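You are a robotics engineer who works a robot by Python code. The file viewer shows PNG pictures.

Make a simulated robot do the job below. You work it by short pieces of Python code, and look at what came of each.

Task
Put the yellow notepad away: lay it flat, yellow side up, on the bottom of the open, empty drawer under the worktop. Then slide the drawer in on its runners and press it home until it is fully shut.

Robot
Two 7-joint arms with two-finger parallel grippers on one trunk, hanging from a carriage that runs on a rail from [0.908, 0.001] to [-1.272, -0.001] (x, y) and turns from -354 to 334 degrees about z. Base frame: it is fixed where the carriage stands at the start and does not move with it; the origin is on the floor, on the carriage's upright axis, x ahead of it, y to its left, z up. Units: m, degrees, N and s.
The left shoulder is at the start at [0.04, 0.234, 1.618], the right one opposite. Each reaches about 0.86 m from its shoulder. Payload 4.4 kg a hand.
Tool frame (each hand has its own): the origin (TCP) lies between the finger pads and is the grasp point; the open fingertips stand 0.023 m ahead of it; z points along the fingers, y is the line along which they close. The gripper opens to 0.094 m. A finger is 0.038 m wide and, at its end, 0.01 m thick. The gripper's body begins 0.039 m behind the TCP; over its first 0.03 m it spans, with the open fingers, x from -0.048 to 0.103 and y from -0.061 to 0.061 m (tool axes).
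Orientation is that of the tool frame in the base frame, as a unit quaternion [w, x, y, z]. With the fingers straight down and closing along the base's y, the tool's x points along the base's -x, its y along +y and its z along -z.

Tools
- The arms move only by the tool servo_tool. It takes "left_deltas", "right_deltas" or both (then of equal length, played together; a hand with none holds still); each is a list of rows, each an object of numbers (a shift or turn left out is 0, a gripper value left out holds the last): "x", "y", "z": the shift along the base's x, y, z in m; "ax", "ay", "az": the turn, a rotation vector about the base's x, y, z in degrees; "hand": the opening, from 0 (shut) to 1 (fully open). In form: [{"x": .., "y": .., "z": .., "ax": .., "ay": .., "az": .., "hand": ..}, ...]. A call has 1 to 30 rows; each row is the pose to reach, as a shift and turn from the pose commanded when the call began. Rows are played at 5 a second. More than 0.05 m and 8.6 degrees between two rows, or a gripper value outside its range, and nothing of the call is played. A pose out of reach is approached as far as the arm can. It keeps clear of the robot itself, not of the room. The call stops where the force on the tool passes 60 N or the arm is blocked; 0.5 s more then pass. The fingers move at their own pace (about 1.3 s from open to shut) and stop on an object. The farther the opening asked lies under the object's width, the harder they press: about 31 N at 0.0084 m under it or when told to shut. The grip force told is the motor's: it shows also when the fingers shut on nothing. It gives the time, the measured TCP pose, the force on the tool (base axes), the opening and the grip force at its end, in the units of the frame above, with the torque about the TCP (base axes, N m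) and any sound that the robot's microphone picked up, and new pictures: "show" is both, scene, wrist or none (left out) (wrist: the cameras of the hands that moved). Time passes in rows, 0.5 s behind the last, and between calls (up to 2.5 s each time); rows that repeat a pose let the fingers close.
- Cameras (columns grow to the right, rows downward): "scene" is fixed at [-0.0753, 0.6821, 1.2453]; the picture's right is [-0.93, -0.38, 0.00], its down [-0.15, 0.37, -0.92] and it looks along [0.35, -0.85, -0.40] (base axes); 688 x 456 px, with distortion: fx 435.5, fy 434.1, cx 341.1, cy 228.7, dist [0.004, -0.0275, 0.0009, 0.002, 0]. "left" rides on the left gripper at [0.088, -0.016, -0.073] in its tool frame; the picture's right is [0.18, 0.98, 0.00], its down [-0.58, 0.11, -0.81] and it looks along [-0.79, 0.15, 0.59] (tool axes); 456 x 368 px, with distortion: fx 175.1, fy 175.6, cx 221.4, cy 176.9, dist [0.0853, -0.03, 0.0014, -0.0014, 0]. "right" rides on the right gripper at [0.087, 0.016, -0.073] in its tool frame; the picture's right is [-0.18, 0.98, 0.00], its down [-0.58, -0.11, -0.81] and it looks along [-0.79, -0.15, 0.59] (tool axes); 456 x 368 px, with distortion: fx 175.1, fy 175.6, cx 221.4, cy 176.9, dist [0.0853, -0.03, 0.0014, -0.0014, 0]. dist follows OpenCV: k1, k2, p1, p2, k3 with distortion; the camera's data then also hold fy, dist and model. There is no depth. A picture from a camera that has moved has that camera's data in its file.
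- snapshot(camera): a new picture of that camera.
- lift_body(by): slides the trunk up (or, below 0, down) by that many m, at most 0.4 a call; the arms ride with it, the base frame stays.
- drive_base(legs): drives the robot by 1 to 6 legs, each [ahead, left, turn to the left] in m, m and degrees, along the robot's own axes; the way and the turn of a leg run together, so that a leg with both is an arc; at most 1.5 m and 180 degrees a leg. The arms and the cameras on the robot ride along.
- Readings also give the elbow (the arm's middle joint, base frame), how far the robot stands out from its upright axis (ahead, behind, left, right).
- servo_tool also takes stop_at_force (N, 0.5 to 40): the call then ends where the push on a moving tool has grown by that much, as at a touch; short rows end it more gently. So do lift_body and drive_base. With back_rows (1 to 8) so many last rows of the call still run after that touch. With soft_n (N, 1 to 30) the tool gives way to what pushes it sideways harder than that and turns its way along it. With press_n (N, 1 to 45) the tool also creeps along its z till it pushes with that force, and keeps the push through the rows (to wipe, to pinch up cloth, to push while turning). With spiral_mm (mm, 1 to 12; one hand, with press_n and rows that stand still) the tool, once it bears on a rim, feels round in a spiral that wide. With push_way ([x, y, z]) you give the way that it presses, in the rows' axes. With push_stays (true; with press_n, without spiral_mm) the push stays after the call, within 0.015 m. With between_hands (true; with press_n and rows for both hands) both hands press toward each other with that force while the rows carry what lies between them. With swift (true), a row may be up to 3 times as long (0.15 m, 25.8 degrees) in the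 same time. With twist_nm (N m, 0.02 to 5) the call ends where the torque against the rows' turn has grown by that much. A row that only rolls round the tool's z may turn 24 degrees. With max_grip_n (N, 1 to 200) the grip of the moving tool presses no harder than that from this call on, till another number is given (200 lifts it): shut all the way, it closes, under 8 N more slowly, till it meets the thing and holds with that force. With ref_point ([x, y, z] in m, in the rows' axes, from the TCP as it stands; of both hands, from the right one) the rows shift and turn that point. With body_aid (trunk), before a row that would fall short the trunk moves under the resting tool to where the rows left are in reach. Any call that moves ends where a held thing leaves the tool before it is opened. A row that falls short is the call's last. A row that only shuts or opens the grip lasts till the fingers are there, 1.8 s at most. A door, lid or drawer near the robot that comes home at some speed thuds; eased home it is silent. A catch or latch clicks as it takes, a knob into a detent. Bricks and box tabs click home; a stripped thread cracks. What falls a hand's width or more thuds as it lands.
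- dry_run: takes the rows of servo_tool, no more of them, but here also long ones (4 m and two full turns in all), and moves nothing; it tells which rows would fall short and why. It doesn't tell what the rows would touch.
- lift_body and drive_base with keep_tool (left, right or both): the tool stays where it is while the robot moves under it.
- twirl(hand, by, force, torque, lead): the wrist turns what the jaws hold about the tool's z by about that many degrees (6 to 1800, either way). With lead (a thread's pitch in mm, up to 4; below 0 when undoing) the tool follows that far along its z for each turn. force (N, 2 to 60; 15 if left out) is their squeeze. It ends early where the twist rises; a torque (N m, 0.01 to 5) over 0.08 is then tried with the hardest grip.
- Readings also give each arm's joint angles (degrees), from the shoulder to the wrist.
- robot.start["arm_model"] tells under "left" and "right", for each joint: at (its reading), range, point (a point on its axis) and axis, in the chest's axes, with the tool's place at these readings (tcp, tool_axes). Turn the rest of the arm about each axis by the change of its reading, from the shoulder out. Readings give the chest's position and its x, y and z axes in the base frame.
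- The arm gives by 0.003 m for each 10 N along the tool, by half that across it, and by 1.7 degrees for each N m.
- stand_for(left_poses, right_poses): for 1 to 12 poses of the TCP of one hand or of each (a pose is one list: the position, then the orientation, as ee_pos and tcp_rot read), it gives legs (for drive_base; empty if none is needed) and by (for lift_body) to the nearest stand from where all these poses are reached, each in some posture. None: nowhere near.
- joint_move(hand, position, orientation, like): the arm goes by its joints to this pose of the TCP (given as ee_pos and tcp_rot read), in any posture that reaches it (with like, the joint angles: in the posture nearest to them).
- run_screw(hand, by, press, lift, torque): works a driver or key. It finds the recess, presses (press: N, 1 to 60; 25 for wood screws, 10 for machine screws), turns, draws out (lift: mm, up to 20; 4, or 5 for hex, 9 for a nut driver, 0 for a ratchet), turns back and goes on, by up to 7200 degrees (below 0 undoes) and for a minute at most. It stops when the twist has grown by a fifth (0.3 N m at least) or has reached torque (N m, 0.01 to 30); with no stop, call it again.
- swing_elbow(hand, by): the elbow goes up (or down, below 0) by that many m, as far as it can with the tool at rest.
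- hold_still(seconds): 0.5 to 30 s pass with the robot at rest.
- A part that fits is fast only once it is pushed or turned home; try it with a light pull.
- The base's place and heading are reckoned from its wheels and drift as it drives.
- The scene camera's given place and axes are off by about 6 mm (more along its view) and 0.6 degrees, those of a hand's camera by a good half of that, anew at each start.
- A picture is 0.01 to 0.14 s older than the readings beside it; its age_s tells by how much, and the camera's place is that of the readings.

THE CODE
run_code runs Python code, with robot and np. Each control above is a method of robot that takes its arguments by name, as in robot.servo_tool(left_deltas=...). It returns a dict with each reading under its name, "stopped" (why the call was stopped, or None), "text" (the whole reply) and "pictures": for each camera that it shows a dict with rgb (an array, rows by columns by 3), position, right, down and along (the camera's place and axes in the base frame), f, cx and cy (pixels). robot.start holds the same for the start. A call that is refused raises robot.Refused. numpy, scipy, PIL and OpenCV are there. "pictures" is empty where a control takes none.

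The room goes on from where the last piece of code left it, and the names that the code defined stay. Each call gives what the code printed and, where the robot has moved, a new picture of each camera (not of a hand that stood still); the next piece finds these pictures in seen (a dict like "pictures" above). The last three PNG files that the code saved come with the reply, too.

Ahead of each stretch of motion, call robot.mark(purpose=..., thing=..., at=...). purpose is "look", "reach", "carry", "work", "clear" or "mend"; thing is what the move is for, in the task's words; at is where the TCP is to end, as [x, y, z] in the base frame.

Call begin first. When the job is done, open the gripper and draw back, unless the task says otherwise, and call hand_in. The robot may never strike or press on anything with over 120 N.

Request:
begin()

```text
The code runs in /workdir/runs/start0.
time_s: 0.0
left_ee_pos: [0.5184, 0.0562, 1.1271]
left_tcp_rot: [0.0, 0.0, 1.0, 0.0]
left_force: [0.2, 0.5, -0.4]
left_torque: [0.0, -0.03, -0.02]
left_grip_width: 0.094
left_gripper_force: 0.1
left_joint angles: [26.5, -0.9, -31.0, 71.0, 12.6, -94.4, 29.6]
left_elbow: [0.2307, 0.2106, 1.296]
right_ee_pos: [0.436, -0.4011, 1.2178]
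right_tcp_rot: [-0.001, 0.0, 1.0, 0.0]
right_force: [0.5, 0.4, -0.2]
right_torque: [-0.02, 0.03, 0.0]
right_grip_width: 0.0939
right_gripper_force: 0.0
right_joint angles: [8.4, 29.4, 0.2, 101.8, 30.8, -108.7, 5.9]
right_elbow: [0.1187, -0.4202, 1.3002]
trunk travel left (down, up): [-0.755, 0.015]
robot x, y, heading: [0.0026, -0.0009, 0.3]
stands out: [0.571, 0.094, 0.3, 0.488]
chest position: [0.0004, 0.0007, 1.6172]
chest axes: [[1.0, 0.0, 0.0], [0.0, 1.0, 0.0], [0.0, 0.0, 1.0]]
at 0 s; pictures: scene, right, left
```

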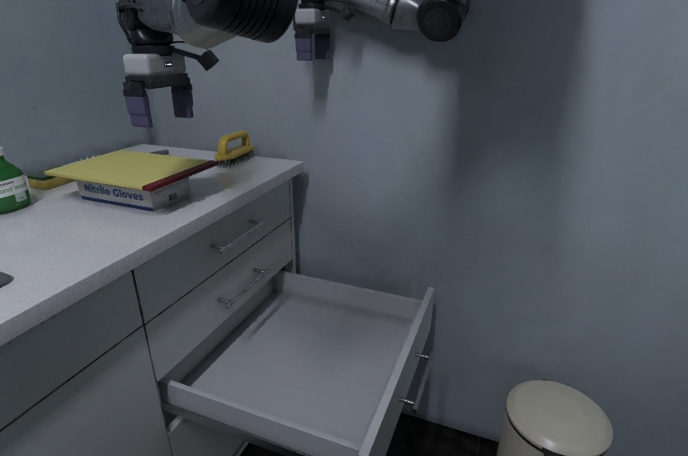

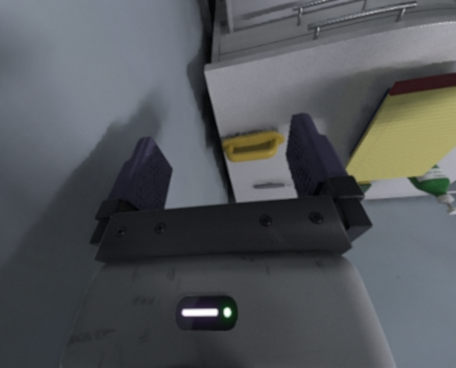

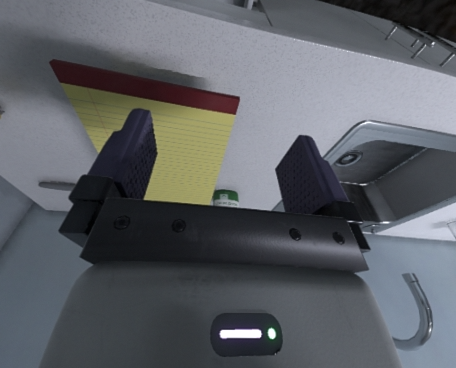

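```python
import numpy as np, cv2
from PIL import Image
S=robot.start
print(S.keys())
for k,p in S['pictures'].items():
    print(k,{a:b for a,b in p.items() if a!='rgb'})
    Image.fromarray(p['rgb']).resize((p['rgb'].shape[1]*2 if k=='scene' else p['rgb'].shape[1]*3,p['rgb'].shape[0]*2 if k=='scene' else p['rgb'].shape[0]*3),Image.LANCZOS).save(f's_{k}.png')
print(S['arm_model'])
print(S['text'])
```

```text
dict_keys(['stopped', 'text', 'time_s', 'left_ee_pos', 'left_tcp_rot', 'left_force', 'left_torque', 'left_grip_width', 'left_gripper_force', 'left_joint angles', 'left_elbow', 'right_ee_pos', 'right_tcp_rot', 'right_force', 'right_torque', 'right_grip_width', 'right_gripper_force', 'right_joint angles', 'right_elbow', 'trunk travel left (down, up)', 'robot x, y, heading', 'stands out', 'chest position', 'chest axes', 'pictures', 'arm_model'])
scene {'position': array([-0.0753,  0.6821,  1.2453]), 'right': array([-0.9259, -0.3777,  0.    ]), 'down': array([-0.1509,  0.3699, -0.9168]), 'along': array([ 0.3463, -0.8488, -0.3994]), 'f': 435.5, 'cx': 341.1, 'cy': 228.7, 'fy': 434.1, 'dist': array([ 0.004 , -0.0275,  0.0009,  0.002 ,  0.    ]), 'model': 'radial', 'age_s': 0.05}
right {'position': array([ 0.3468, -0.3851,  1.2886]), 'right': array([ 1.823e-01,  9.833e-01, -9.000e-04]), 'down': array([ 0.5814, -0.1071,  0.8066]), 'along': array([ 0.7929, -0.1476, -0.5911]), 'f': 175.1, 'cx': 221.4, 'cy': 176.9, 'fy': 175.6, 'dist': array([ 0.0853, -0.03  ,  0.0014, -0.0014,  0.    ]), 'model': 'radial', 'age_s': 0.043}
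left {'position': array([0.4317, 0.0406, 1.2008]), 'right': array([-1.845e-01,  9.828e-01, -7.000e-04]), 'down': array([0.5817, 0.1097, 0.806 ]), 'along': array([ 0.7922,  0.1483, -0.5919]), 'f': 175.1, 'cx': 221.4, 'cy': 176.9, 'fy': 175.6, 'dist': array([ 0.0853, -0.03  ,  0.0014, -0.0014,  0.    ]), 'model': 'radial', 'age_s': 0.019}
{'left': {'at': [26.49, -0.89, -31.03, 70.97, 12.63, -94.41, 29.61], 'range': [[-66.0, 170.0], [-23.0, 147.0], [-147.0, 147.0], [2.0, 144.0], [-164.0, 164.0], [-115.0, 115.0], [-172.0, 172.0]], 'point': [[0.04, 0.1614, 0.0], [0.04, 0.2343, 0.0], [0.0901, 0.2326, -0.1005], [0.2309, 0.2124, -0.3229], [0.3266, 0.166, -0.3454], [0.5185, 0.057, -0.3285], [0.5185, 0.057, -0.3835]], 'axis': [[0.0, -1.0, 0.0], [0.895, 0.0, 0.4461], [-0.446, 0.0155, 0.8949], [-0.4673, -0.8568, -0.2181], [-0.8671, 0.4923, -0.0763], [-0.4937, -0.8696, 0.0], [0.0005, -0.0003, 1.0]], 'slides': [False, False, False, False, False, False, False], 'tcp': [0.5185, 0.057, -0.4905], 'tool_axes': [[-1.0, -0.0004, 0.0005], [-0.0004, 1.0, 0.0003], [-0.0005, 0.0003, -1.0]]}, 'right': {'at': [8.42, 29.41, 0.16, 101.75, 30.83, -108.69, 5.93], 'range': [[-66.0, 170.0], [-23.0, 147.0], [-147.0, 147.0], [2.0, 144.0], [-164.0, 164.0], [-115.0, 115.0], [-172.0, 172.0]], 'point': [[0.04, -0.1614, 0.0], [0.04, -0.2344, 0.0], [0.0543, -0.2895, -0.0968], [0.1187, -0.4183, -0.3181], [0.227, -0.4232, -0.3102], [0.4356, -0.4016, -0.2393], [0.4356, -0.4016, -0.2943]], 'axis': [[0.0, -1.0, 0.0], [-0.9892, 0.0, -0.1464], [0.1275, -0.4911, -0.8617], [-0.0746, -0.8711, 0.4854], [0.9423, 0.0976, 0.3201], [0.1031, -0.9947, -0.0002], [-0.0004, 0.0001, -1.0]], 'slides': [False, False, False, False, False, False, False], 'tcp': [0.4355, -0.4016, -0.4013], 'tool_axes': [[-1.0, 0.0002, 0.0004], [0.0002,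 1.0, 0.0001], [-0.0004, 0.0001, -1.0]]}}
time_s: 0.0
left_ee_pos: [0.5184, 0.0562, 1.1271]
left_tcp_rot: [0.0, 0.0, 1.0, 0.0]
left_force: [0.2, 0.5, -0.4]
left_torque: [0.0, -0.03, -0.02]
left_grip_width: 0.094
left_gripper_force: 0.1
left_joint angles: [26.5, -0.9, -31.0, 71.0, 12.6, -94.4, 29.6]
left_elbow: [0.2307, 0.2106, 1.296]
right_ee_pos: [0.436, -0.4011, 1.2178]
right_tcp_rot: [-0.001, 0.0, 1.0, 0.0]
right_force: [0.5, 0.4, -0.2]
right_torque: [-0.02, 0.03, 0.0]
right_grip_width: 0.0939
right_gripper_force: 0.0
right_joint angles: [8.4, 29.4, 0.2, 101.8, 30.8, -108.7, 5.9]
right_elbow: [0.1187, -0.4202, 1.3002]
trunk travel left (down, up): [-0.755, 0.015]
robot x, y, heading: [0.0026, -0.0009, 0.3]
stands out: [0.571, 0.094, 0.3, 0.488]
chest position: [0.0004, 0.0007, 1.6172]
chest axes: [[1.0, 0.0, 0.0], [0.0, 1.0, 0.0], [0.0, 0.0, 1.0]]
at 0 s; pictures: s_scene.png, s_right.png, s_left.png
```

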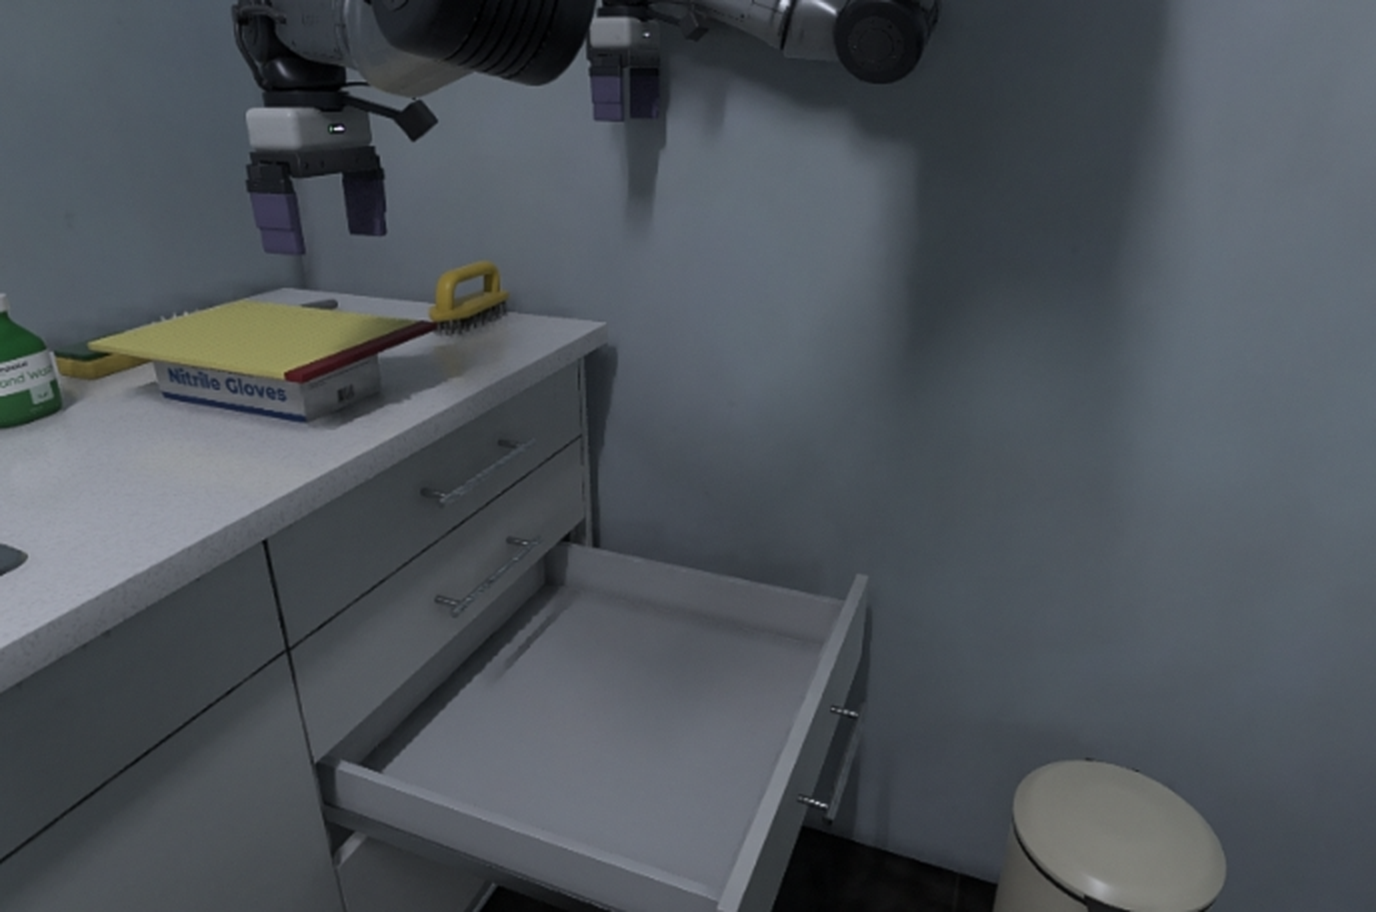

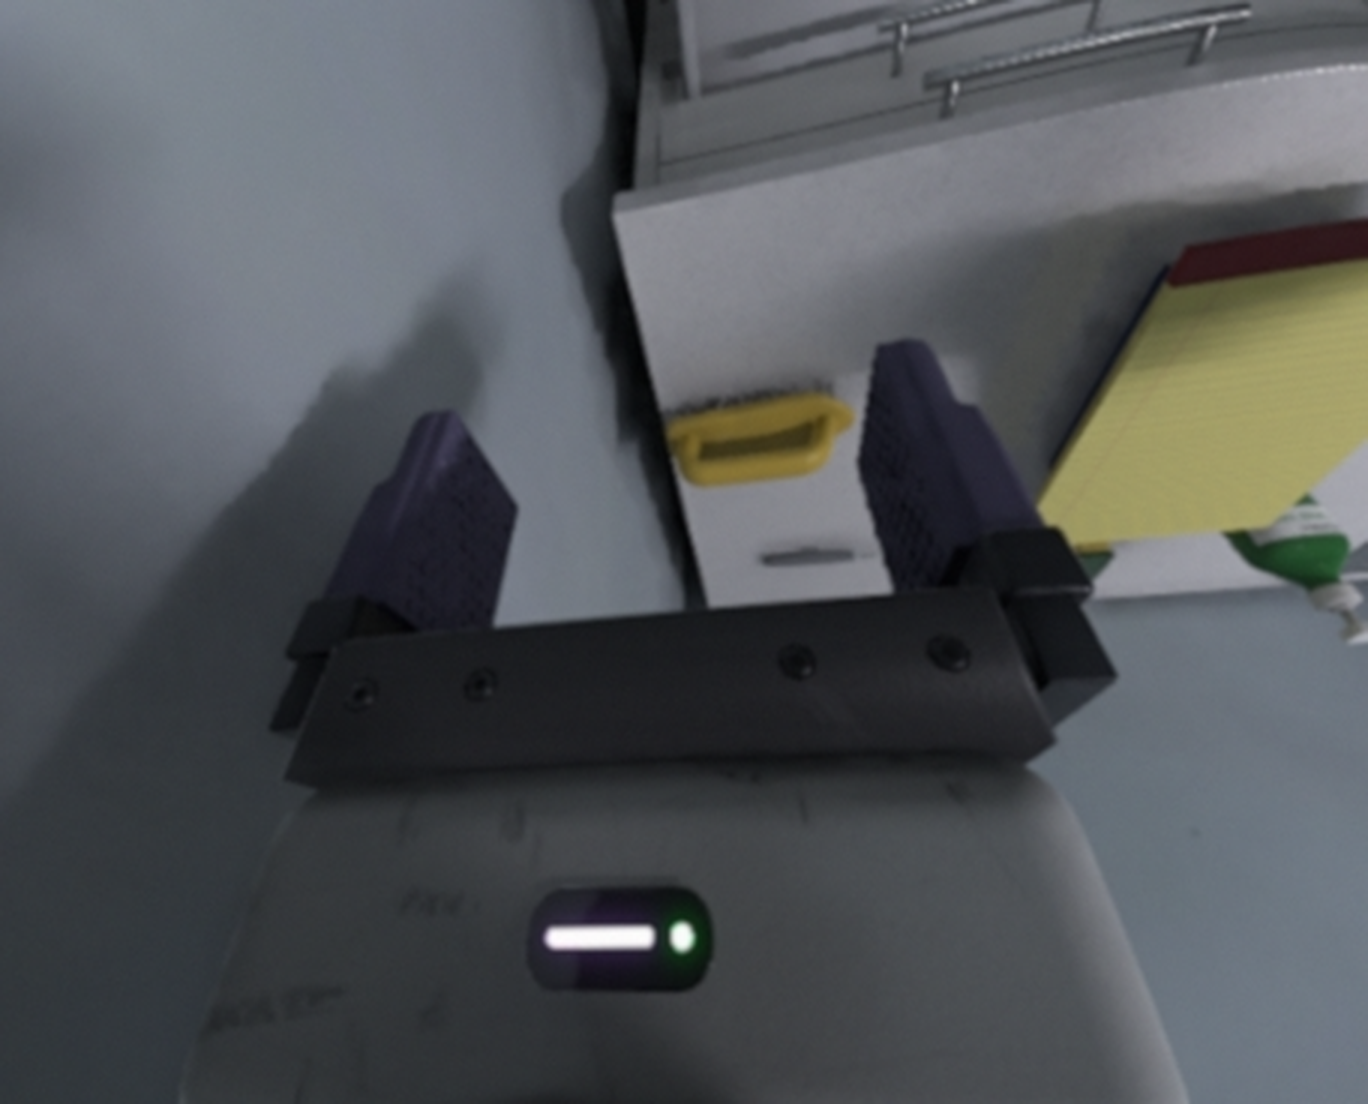

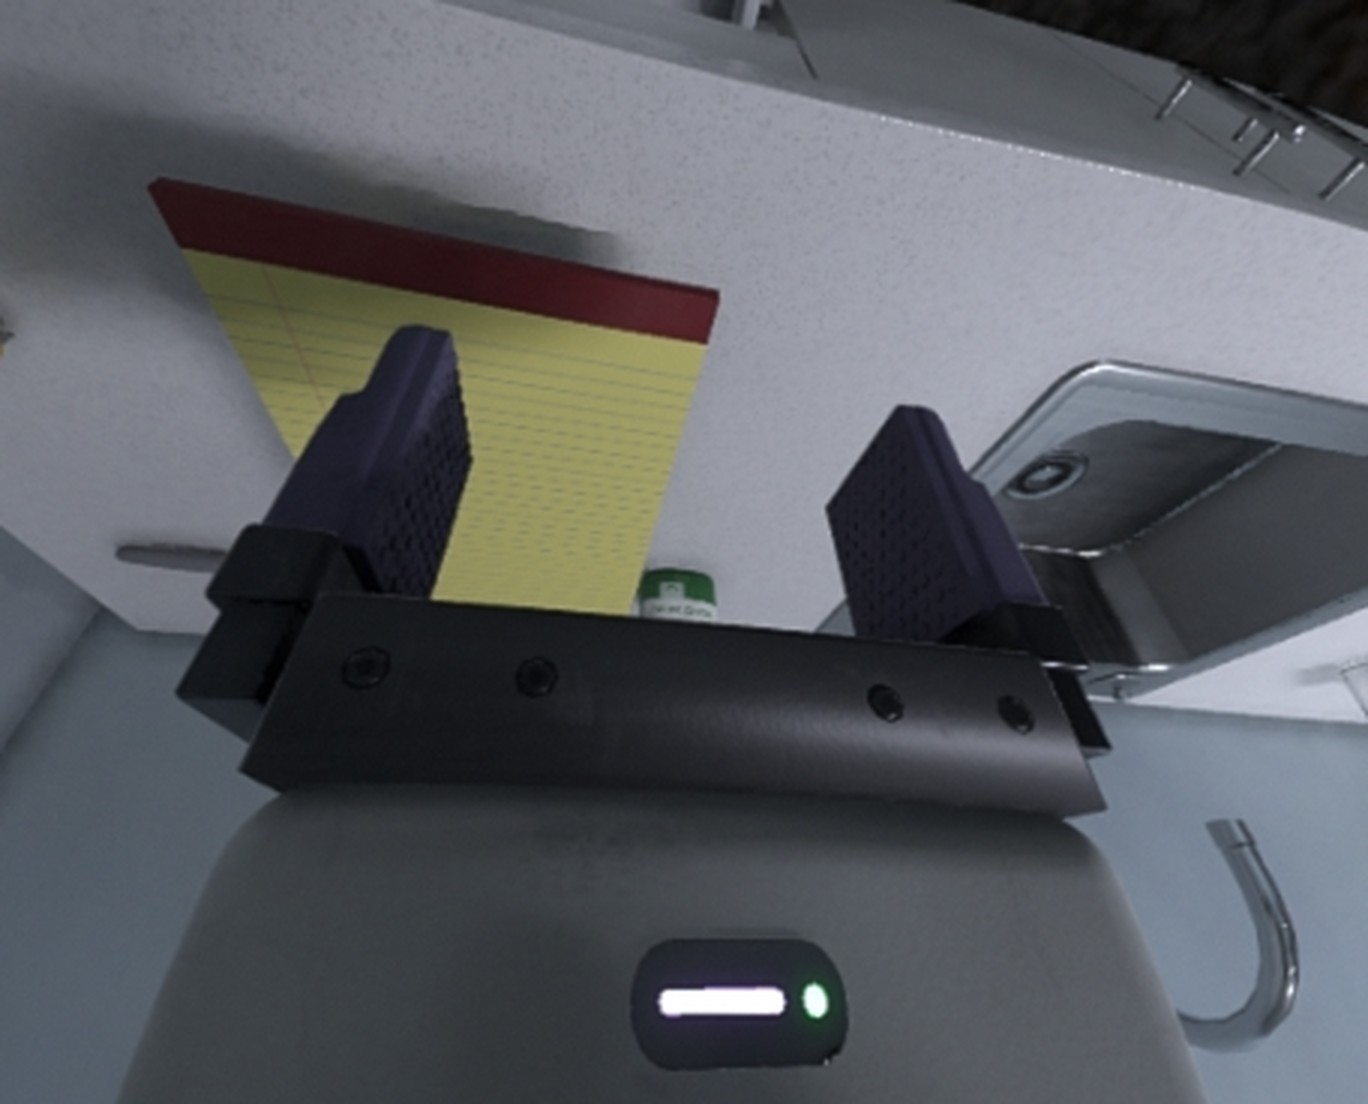

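```python
P0=S['pictures']
def crop(p,x0,y0,x1,y1,s,name,gamma=0.75,step=10):
    im=p['rgb'][y0:y1,x0:x1].astype(np.float32)/255
    im=(im**gamma*255).astype(np.uint8)
    im=cv2.resize(im,None,fx=s,fy=s,interpolation=cv2.INTER_CUBIC)
    im=np.ascontiguousarray(im)
    for x in range((x0//step+1)*step,x1,step):
        X=int((x-x0+0.5)*s); cv2.line(im,(X,0),(X,8),(255,255,0),1)
        if x%(2*step)==0: cv2.putText(im,str(x),(X-12,20),0,0.4,(255,255,0),1)
    for y in range((y0//step+1)*step,y1,step):
        Y=int((y-y0+0.5)*s); cv2.line(im,(0,Y),(8,Y),(255,255,0),1)
        cv2.putText(im,str(y),(10,Y+4),0,0.4,(255,255,0),1)
    Image.fromarray(im).save(name)
crop(P0['scene'],30,125,240,225,6,'a.png')
crop(P0['scene'],140,250,460,456,4,'b.png')
crop(P0['right'],190,0,456,210,5,'c.png')
```

```text
at 0 s; pictures: a.png, b.png, c.png
```

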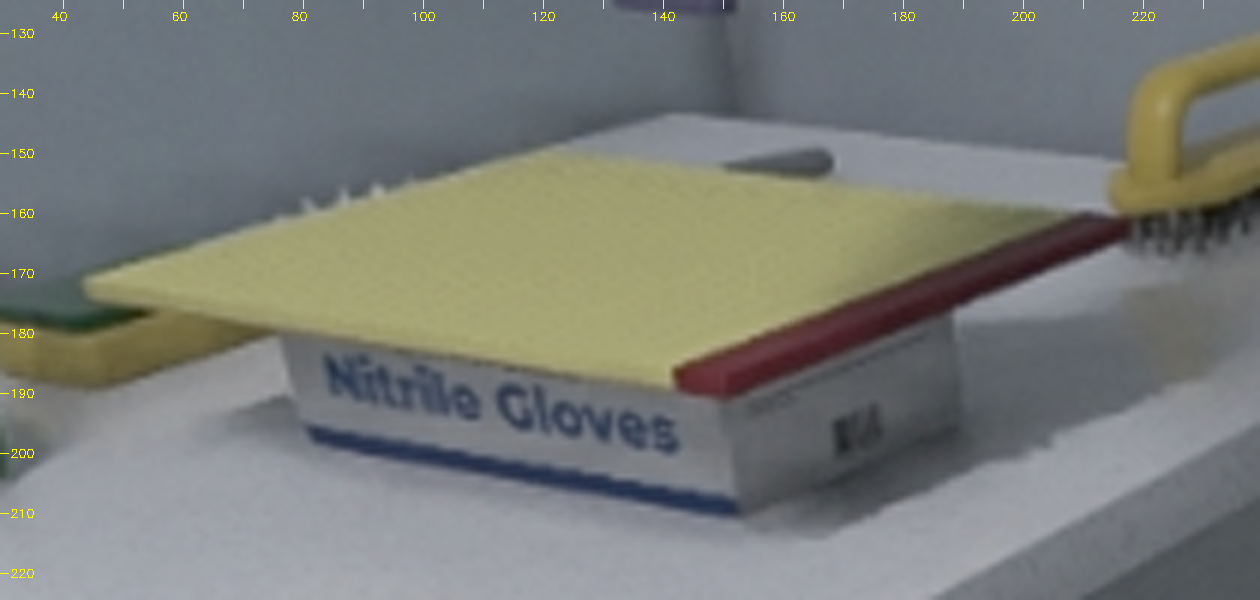

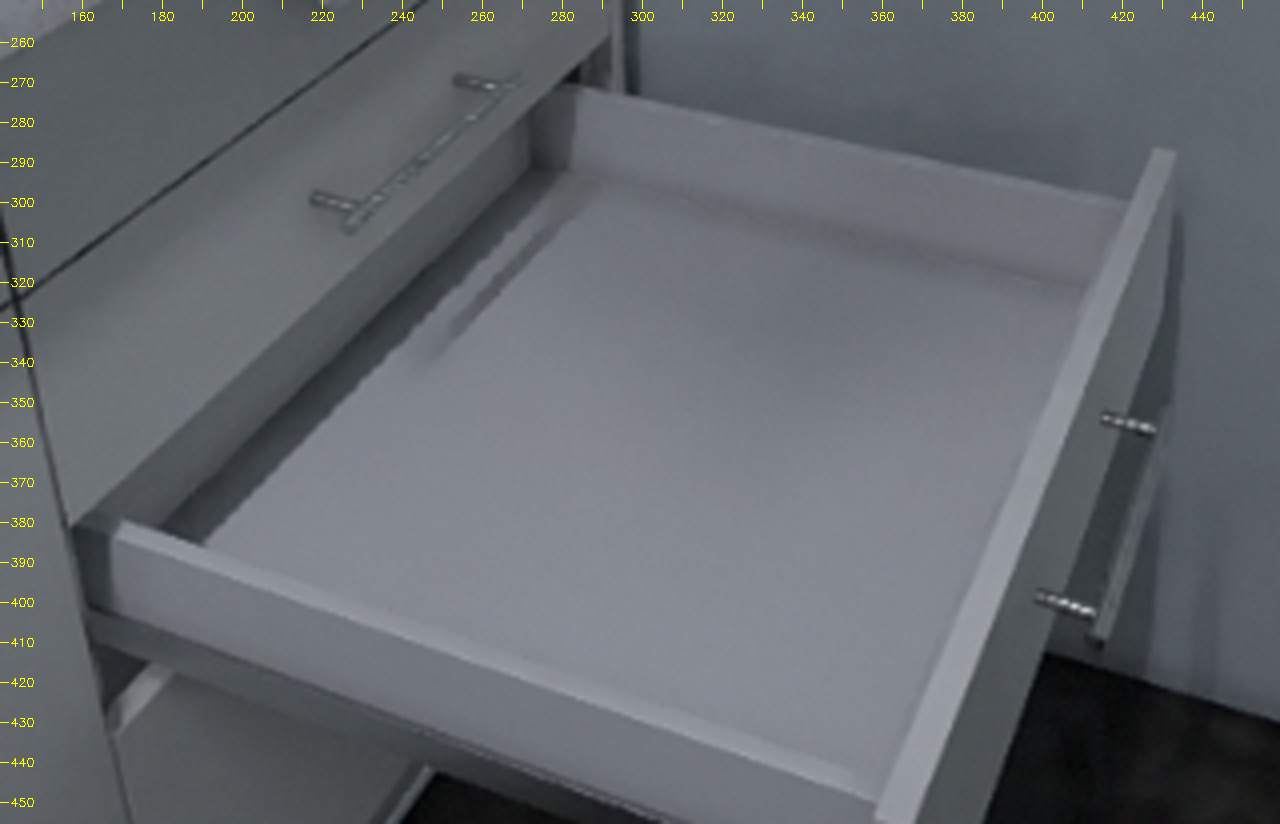

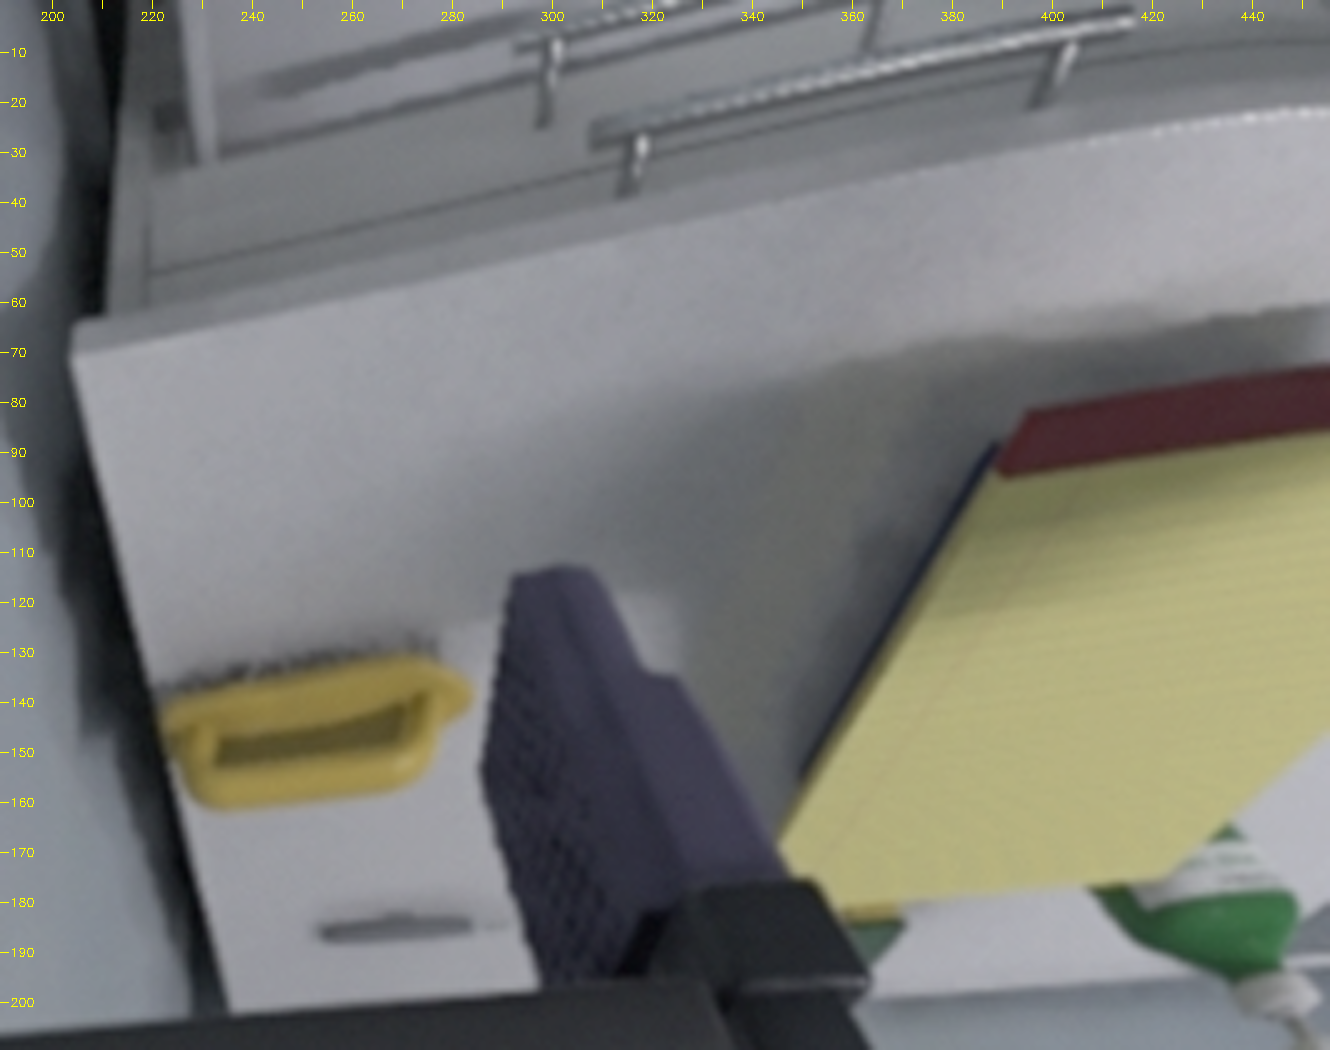

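```python
def ray(p,u,v):
    K=np.array([[p['f'],0,p['cx']],[0,p['fy'],p['cy']],[0,0,1]])
    n=cv2.undistortPointsIter(np.array([[[u,v]]],float),K,np.array(p['dist']),None,None,(3,100,1e-9))[0,0]
    d=n[0]*p['right']+n[1]*p['down']+p['along']
    return np.array(p['position']),d/np.linalg.norm(d)
def proj(p,X):
    X=np.atleast_2d(X)-p['position']
    C=np.stack([X@p['right'],X@p['down'],X@p['along']],1)
    K=np.array([[p['f'],0,p['cx']],[0,p['fy'],p['cy']],[0,0,1]])
    return cv2.projectPoints(C,np.zeros(3),np.zeros(3),K,np.array(p['dist']))[0][:,0]
def tri(*obs):
    A=np.zeros((3,3));b=np.zeros(3)
    for p,u,v in obs:
        o,d=ray(p,u,v);M=np.eye(3)-np.outer(d,d);A+=M;b+=M@o
    X=np.linalg.solve(A,b)
    return X.round(4),[np.round(proj(p,X)[0]-[u,v],1) for p,u,v in obs]
def hit(p,u,v,ax,val):
    o,d=ray(p,u,v);return (o+d*(val-o[ax])/d[ax]).round(4)
sc,L,R=P0['scene'],P0['left'],P0['right']
crop(L,30,40,270,230,5,'a.png',gamma=0.7)
print('pad near left top',tri((sc,150,186.5),(L,239.3,99)))
print('pad near right top',tri((sc,218,160.7),(L,49,62),(R,395.5,84)))
print('red/yellow left',tri((sc,142,185.7),(L,235.5,114)))
print('red/yellow right',tri((sc,209.5,160),(L,60.5,82),(R,389,95)))
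print('far left',tri((sc,43.5,171),(R,422,175)))
print('worktop corner',tri((sc,303,161.5),(R,204,71)))
print('handle1 post right',tri((sc,250,221),(R,314.5,39)))
print('handle1 post left',tri((sc,211,245.5),(R,397,21)))
print('handle2 post right',tri((sc,253.5,269.3),(R,298,25)))
```

```text
pad near left top (array([0.5533, 0.0886, 0.9881]), [array([2.6, 1. ]), array([1.3, 3.9])])
pad near right top (array([ 0.5559, -0.1254,  0.9838]), [array([2.7, 1.8]), array([1.5, 3.9]), array([1.9, 1.7])])
red/yellow left (array([0.5746, 0.0888, 0.9873]), [array([2. , 0.9]), array([1. , 2.8])])
red/yellow right (array([ 0.5774, -0.1241,  0.9832]), [array([3.2, 2. ]), array([2.1, 3.5]), array([1.7, 2.4])])
far left (array([0.8544, 0.0897, 0.9844]), [array([1.7, 2.1]), array([1.2, 1.8])])
worktop corner (array([ 0.5038, -0.4473,  0.9116]), [array([1.2, 0.3]), array([1.1, 2. ])])
handle1 post right (array([ 0.5364, -0.2056,  0.805 ]), [array([3. , 1.3]), array([1.2, 4.1])])
handle1 post left (array([ 0.5365, -0.0441,  0.8047]), [array([3.6, 1.8]), array([1.2, 4.5])])
handle2 post right (array([ 0.5448, -0.2071,  0.6603]), [array([1.4, 0.5]), array([0.5, 1.7])])
at 0 s; pictures: a.png
```

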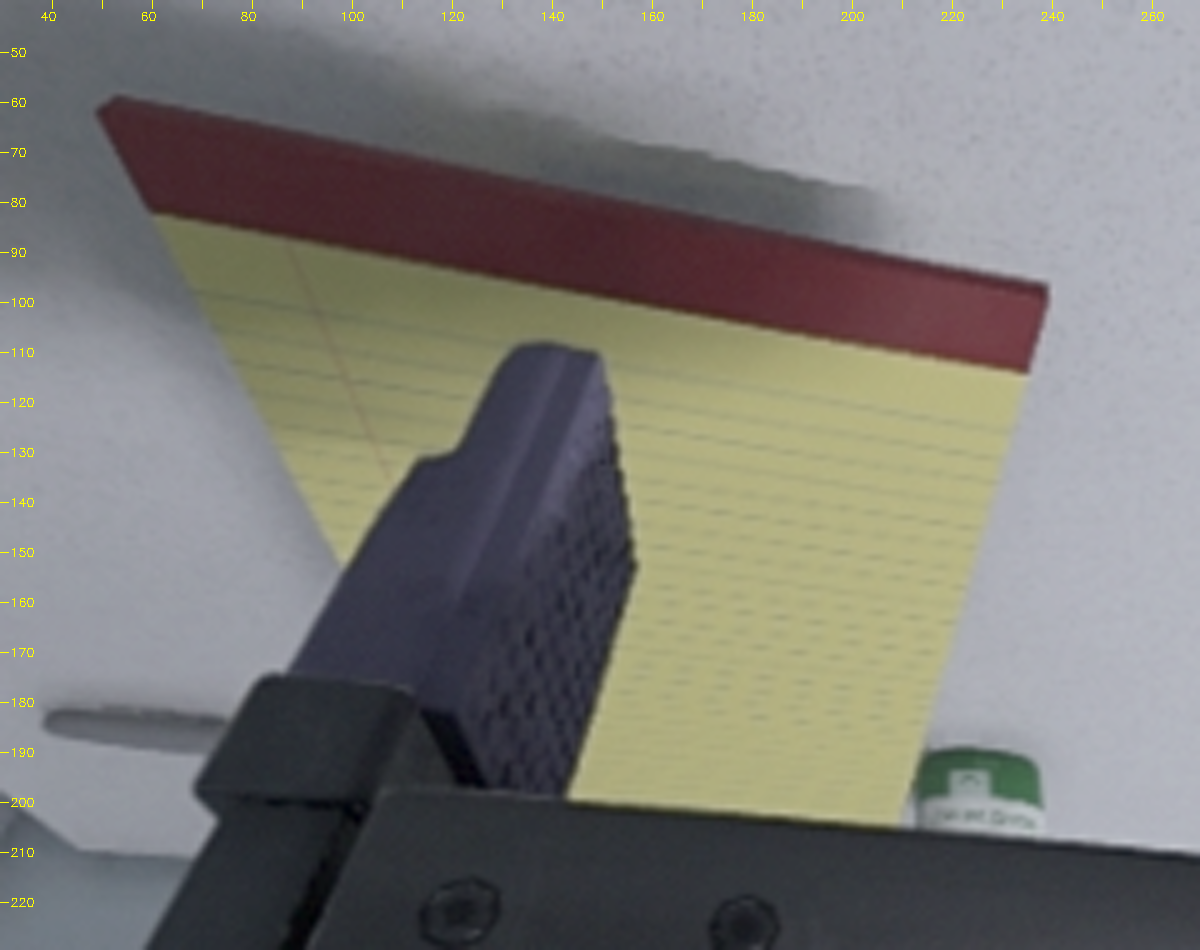

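```python
from scipy.spatial.transform import Rotation as Rot
def q2R(q): return Rot.from_quat([q[1],q[2],q[3],q[0]]).as_matrix()
def R2q(M):
    q=Rot.from_matrix(M).as_quat(); return [q[3],q[0],q[1],q[2]]
tips=np.array([[sx*0.019,sy*0.047,0.023] for sy in(-1,1) for sx in (1,-1)])
for h,c in(('left',L),('right',R)):
    W=np.array(S[h+'_ee_pos'])+tips@q2R(S[h+'_tcp_rot']).T
    print(h,proj(c,W).round(1).tolist(),proj(sc,W).round(1).tolist())
crop(sc,110,40,210,135,10,'a.png')
crop(sc,280,0,350,70,12,'b.png')
crop(L,140,0,456,200,4,'c.png')
for n,(u,v) in dict(box_nl=(153,210.7),box_fl=(81,198),box_nr=(190,196.5)).items(): print(n,hit(sc,u,v,2,0.912))
for n,(u,v) in dict(edge1=(0,324),edge2=(185,224)).items(): print(n,hit(sc,u,v,2,0.912))
```

```text
left [[148.2, 105.8], [155.9, 151.0], [294.1, 129.9], [270.7, 165.7]] [[195.1, 120.7], [179.2, 119.5], [159.0, 129.4], [142.2, 127.9]]
right [[148.7, 135.2], [172.0, 169.8], [294.1, 112.8], [286.5, 156.0]] [[330.3, 60.5], [317.3, 60.3], [315.0, 62.1], [301.2, 61.9]]
box_nl [0.6203 0.0355 0.912 ]
box_fl [0.8363 0.0351 0.912 ]
box_nr [ 0.6085 -0.0676  0.912 ]
edge1 [0.5046 0.4241 0.912 ]
edge2 [0.5073 0.0682 0.912 ]
at 0 s; pictures: a.png, b.png, c.png
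```

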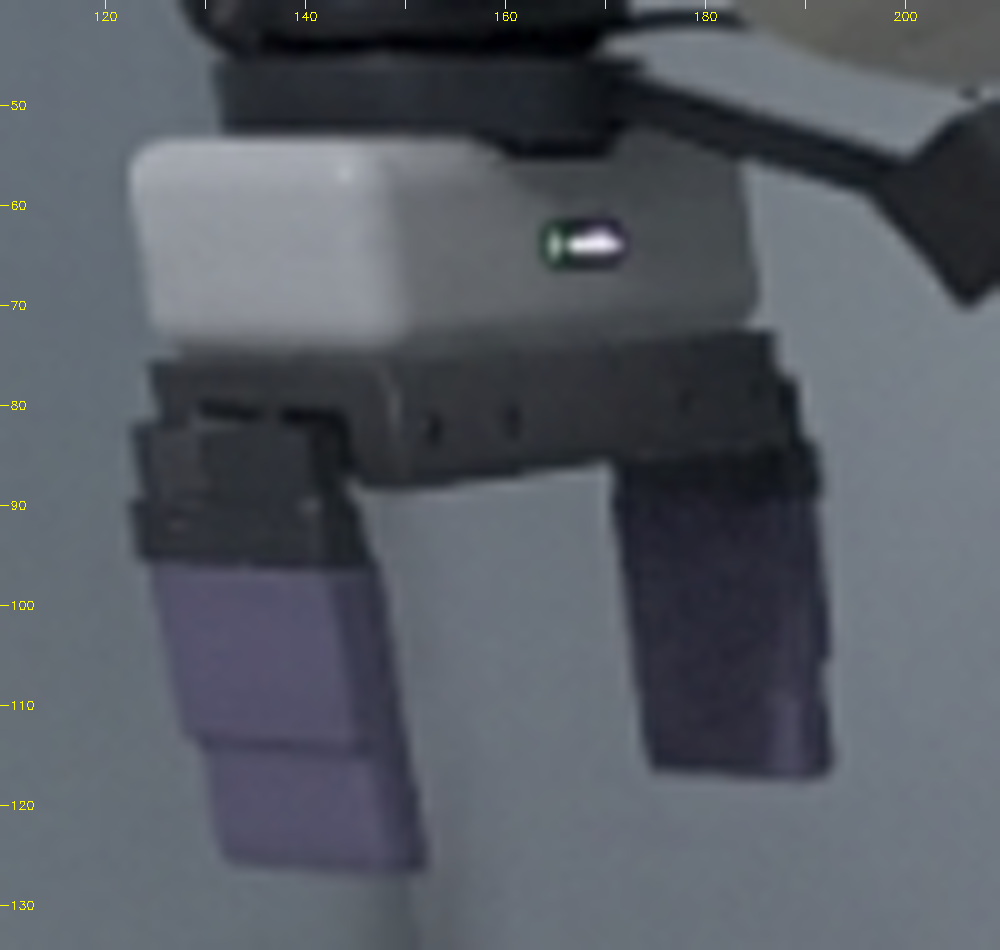

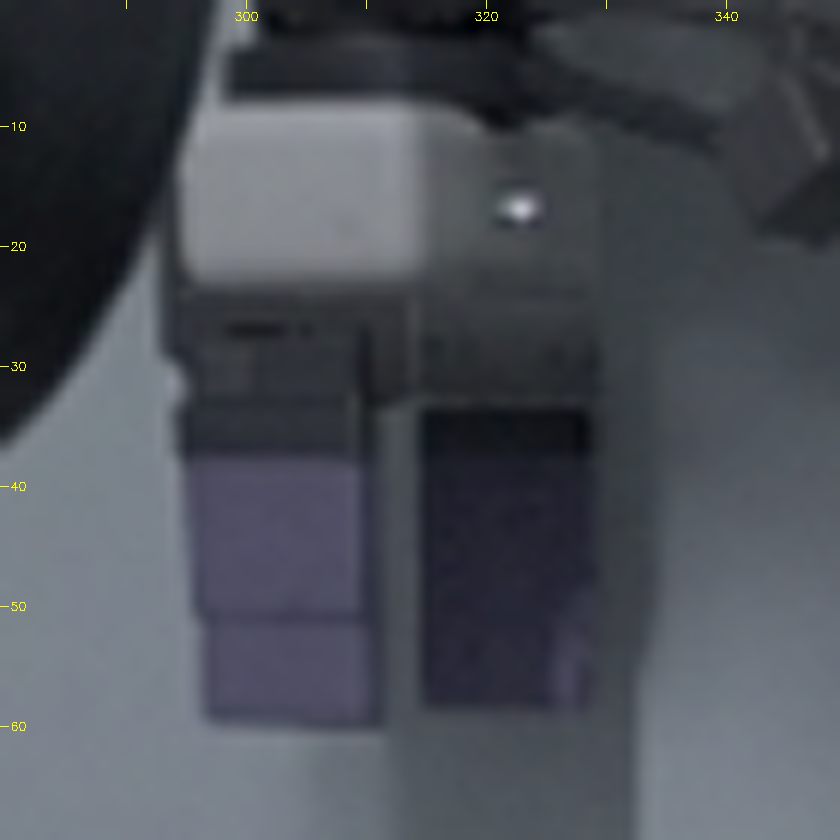

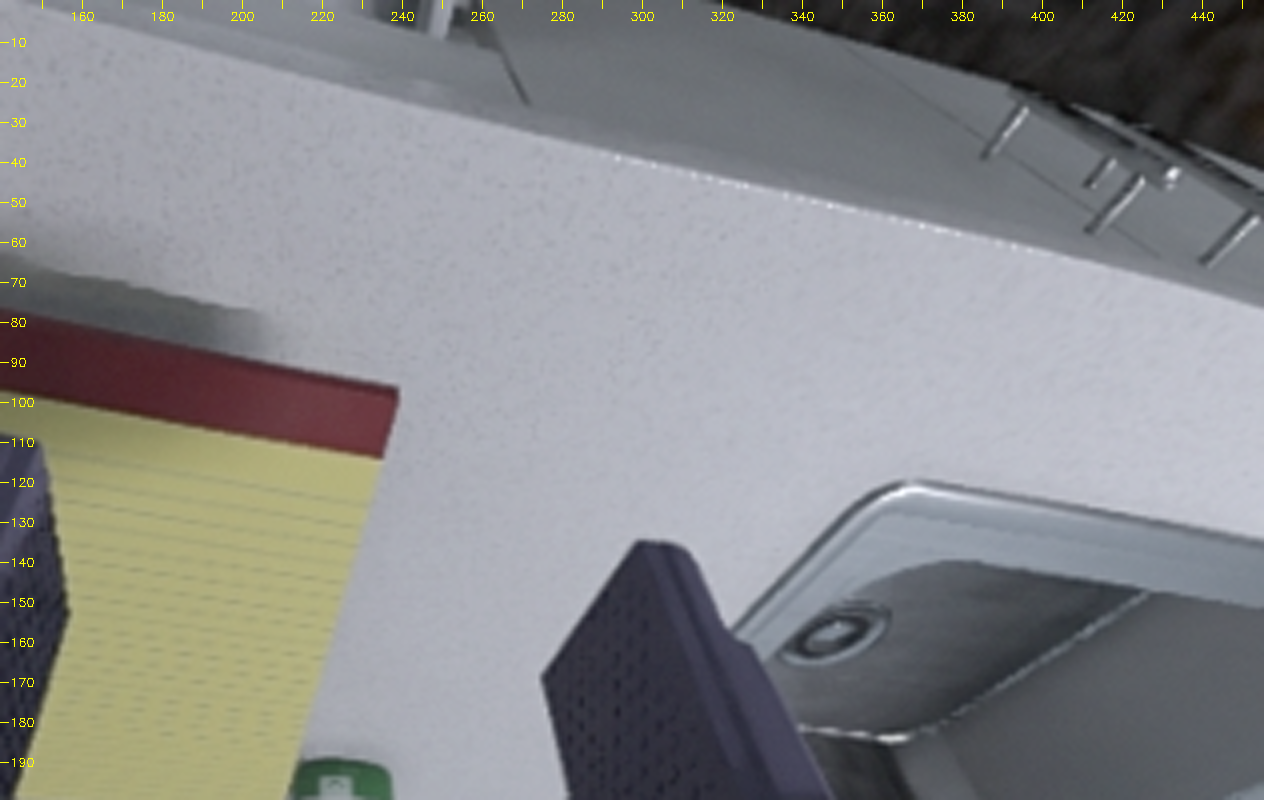

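```python
from scipy.optimize import least_squares
def adj(p,d):
    q=dict(p); A=np.stack([p['right'],p['down'],p['along']],1)
    A2=A@Rot.from_rotvec(d[3:]).as_matrix()
    q['position']=p['position']+A@d[:3]; q['right'],q['down'],q['along']=A2.T
    return q
def tw(h,pt): return np.array(S[h+'_ee_pos'])+q2R(S[h+'_tcp_rot'])@np.array(pt)
g0=dict(px=0.555,py=-0.018,pz=0.985,pa=0,pw=0.215,pl=0.298,pb=0.021,pt=0.007,wx=0.504,wz=0.912,wy=-0.447,fx=0.535,h1z=0.805,h2z=0.66,hy=-0.125,hs=0.08,fw=0.018,
        bx=0.61,by=0.035,bl=0.22,bw=0.12,dtz=0.56,dyl=0.14,dyr=-0.39,dbz=0.5,dxb=0.56,dfx=0.16,dfz=0.59,dft=0.018,cyl=0.17,cyr=-0.42,h3z=0.5,z12=0.73,z23=0.59)
names=list(g0)
def model(x):
    cs,cl,cr=adj(sc,x[:6]),adj(L,x[6:12]),adj(R,x[12:18])
    g=dict(zip(names,x[18:])); G=type('G',(),g)
    res=[];lab=[]
    def pt(c,X,u,v,s=0.7,n=''): res.extend((proj(c,np.array(X,float))[0]-[u,v])/s);lab.extend([(u,v)]*2)
    def ln(c,X,D,u,v,s=0.7):
        o,d=ray(c,u,v);n=np.cross(np.array(X)-o,D);n/=np.linalg.norm(n);res.append(d@n*c['f']/s);lab.append((u,v))
    w=G.fw
    for X,uv in [((w,-.047,.023),(191.5,117.3)),((-w,-.047,.023),(174.5,116.5)),((w,.047,.023),(152.5,126.5)),((-w,.057,.023),(131.5,126))]: pt(cs,tw('left',X),*uv,1.2)
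    for X,uv in [((w,-.047,.023),(327.5,58.7)),((-w,-.047,.023),(314.7,58.4)),((w,.047,.023),(311.3,60.3)),((-w,.057,.023),(296.5,59.8))]: pt(cs,tw('right',X),*uv,1.2)
    T=[(w,-.047,.023),(-w,-.047,.023),(w,.047,.023),(-w,.047,.023)]
    for X,uv in zip(T,[(149,110),(157,152.5),(299,135),(274.7,169)]): pt(cl,tw('left',X),*uv,2.5)
    for X,uv in zip(T,[(151,138),(172.5,169.5),(292,115),(286,153.5)]): pt(cr,tw('right',X),*uv,2.5)
    e1=np.array([np.cos(G.pa),np.sin(G.pa),0]);e2=np.array([-e1[1],e1[0],0]);O=np.array([G.px,G.py,G.pz])
    nl=O+e2*G.pw/2;nr=O-e2*G.pw/2;dz=np.array([0,0,G.pt])
    pt(cs,nl,150.3,186.7);pt(cl,nl,239.3,99);pt(cs,nr,218,160.7,1.2);pt(cl,nr,49,62);pt(cr,nr,395.5,84,1.5)
    pt(cs,nl-dz,150.7,190.8);pt(cl,nl-dz,239,96);pt(cl,nr-dz,53,58.5)
    pt(cs,nl+e1*G.pb,142,185.7);pt(cl,nl+e1*G.pb,235.5,114.2)
    pt(cs,nr+e1*G.pb,209.5,160,1.2);pt(cl,nr+e1*G.pb,59.8,82);pt(cr,nr+e1*G.pb,389.5,95)
    pt(cs,nl+e1*G.pl,43.5,171);pt(cr,nl+e1*G.pl,422,175);pt(cs,nr+e1*G.pl,121,149.7,1.5)
    ln(cl,nl,e1,210,203);ln(cl,nr,e1,97.5,153);ln(cr,nl+e1*G.pl,e2,360,180.5)
    W=[G.wx,G.wy,G.wz];X_,Y_,Z_=np.eye(3)
    pt(cs,W,303,161.5);pt(cr,W,204,71)
    for uv in[(0,324),(185,224)]: ln(cs,W,Y_,*uv,1)
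    for uv in[(294,39),(370,55.7),(200,16)]: ln(cl,W,Y_,*uv)
    for uv in[(440,22.5),(410,27),(300,50)]: ln(cr,W,Y_,*uv)
    ln(cr,W,X_,235.5,201);ln(cs,W,X_,142,143.5)
    pt(cs,[G.fx,G.hy-G.hs,G.h1z],250,221,1);pt(cs,[G.fx,G.hy+G.hs,G.h1z],211,245.5,1)
    ln(cr,[G.fx,G.hy-G.hs,G.h1z],X_,315,37);ln(cr,[G.fx,G.hy+G.hs,G.h1z],X_,398,19)
    pt(cs,[G.fx,G.hy-G.hs,G.h2z],253.5,269.3,1);pt(cs,[G.fx,G.hy+G.hs,G.h2z],217.5,299,1);pt(cr,[G.fx,G.hy-G.hs,G.h2z],298,25,1)
    pt(cs,[G.bx,G.by,G.wz],153,210.7);pt(cs,[G.bx+G.bl,G.by,G.wz],81,198);pt(cs,[G.bx,G.by-G.bw,G.wz],190,196.5,2)
    ln(cr,[G.bx,G.by-G.bw,G.wz],X_,350,154,1);pt(cr,[G.bx,G.by-G.bw,G.wz],387.5,88,1.5)
    # drawer
    for uv in[(290,272),(420,300.5)]: ln(cs,[0,G.dyr,G.dtz],X_,*uv,1)
    for uv in[(233,30),(230.5,3)]: ln(cr,[0,G.dyr,G.dtz],X_,*uv,1)
    for uv in[(171,379.5),(352,442)]: ln(cs,[0,G.dyl,G.dtz],X_,*uv,1)
    ln(cl,[0,G.dyl,G.dtz],X_,246.5,7,1)
    pt(cs,[G.dxb,G.dyr,G.dbz],272,291.5,1);ln(cs,[0,G.dyr,G.dbz],X_,408,323,1.5);ln(cs,[G.dxb,0,G.dbz],Y_,180,381,1)
    pt(cs,[G.dfx,G.cyr,G.dfz],433.5,287.5);pt(cs,[G.dfx+G.dft,G.cyr,G.dfz],428,286.5);pt(cs,[G.dfx+G.dft,G.cyl,G.dfz],358.3,453.5);ln(cs,[G.dfx,0,G.dfz],Y_,368,455)
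    pt(cs,[G.dfx,G.hy-G.hs,G.h3z],415.5,353.7,1);pt(cs,[G.dfx,G.hy+G.hs,G.h3z],399,398.5,1)
    pt(cs,[G.fx,G.cyl,G.z12],143.7,324.3);pt(cs,[G.fx,G.cyr,G.z12],290.5,217,1);pt(cr,[G.fx,G.cyr,G.z12],218.7,54,1)
    pt(cs,[G.fx,G.cyl,G.z23],157,381,1);pt(cs,[G.fx,G.cyr,G.z23],291.7,259,1);pt(cr,[G.fx,G.cyr,G.z23],219.5,34.5,1)
    ln(cl,[G.fx,G.cyl,0],Z_,271,25,1)
    res.extend([(G.z23-G.dfz-0.003)/0.002,((G.cyl+G.cyr)/2-G.hy)/0.002,((G.dyl+G.dyr)/2-G.hy)/0.002,(G.fw-0.018)/0.001]);lab.extend(['c']*4)
    res.extend(x[:3]/np.array([.004,.004,.008]));res.extend(x[3:6]/np.radians(.5))
    for k in(6,12): res.extend(x[k:k+3]/0.0025);res.extend(x[k+3:k+6]/np.radians(.3))
    lab.extend(['p']*18)
    return np.array(res),lab
x0=np.r_[np.zeros(18),list(g0.values())]
sol=least_squares(lambda x:model(x)[0],x0,loss='soft_l1',x_scale=0.01)
sd=np.sqrt(np.diag(np.linalg.inv(sol.jac.T@sol.jac)))
print(sol.cost); print(sol.x[:18].reshape(3,6).round(4))
for n,v,s in zip(names,sol.x[18:],sd[18:]): print(n,round(v,4),'+-',round(s,4))
r,lab=model(sol.x);print([(l,round(a,1)) for l,a in zip(lab,r) if abs(a)>1.6])
G=dict(zip(names,sol.x[18:]));DS,DL,DR=sol.x[:18].reshape(3,6)
cs=adj(sc,DS)
print('wall',hit(cs,402,413,2,0),hit(cs,495,441,2,0))
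```

```text
12.605970992041092
[[ 0.0005  0.0014  0.0074 -0.0011  0.0072 -0.0031]
 [-0.0019 -0.0019  0.0013  0.0013  0.0002 -0.0007]
 [-0.0001  0.0006 -0.0027  0.0026  0.0005 -0.0001]]
px 0.5507 +- 0.0012
py -0.0206 +- 0.0011
pz 0.9831 +- 0.0013
pa 0.0025 +- 0.0034
pw 0.2097 +- 0.0013
pl 0.2946 +- 0.0023
pb 0.0212 +- 0.0007
pt 0.0078 +- 0.001
wx 0.4991 +- 0.0014
wz 0.9082 +- 0.0019
wy -0.4492 +- 0.0021
fx 0.5371 +- 0.002
h1z 0.8039 +- 0.0025
h2z 0.66 +- 0.0033
hy -0.128 +- 0.0018
hs 0.0803 +- 0.0011
fw 0.0181 +- 0.0006
bx 0.6078 +- 0.003
by 0.0336 +- 0.003
bl 0.2115 +- 0.0034
bw 0.1095 +- 0.0049
dtz 0.5589 +- 0.0041
dyl 0.1301 +- 0.003
dyr -0.3851 +- 0.0035
dbz 0.4739 +- 0.005
dxb 0.5937 +- 0.0043
dfx 0.0776 +- 0.0026
dfz 0.5857 +- 0.0033
dft 0.0168 +- 0.0016
cyl 0.1709 +- 0.002
cyr -0.4268 +- 0.0028
h3z 0.5156 +- 0.004
z12 0.7326 +- 0.0028
z23 0.5887 +- 0.0035
[]
wall [ 0.1546 -0.4992  0.    ] [-0.166  -0.5001  0.    ]
at 0 s; pictures: none, as the robot has not moved
```

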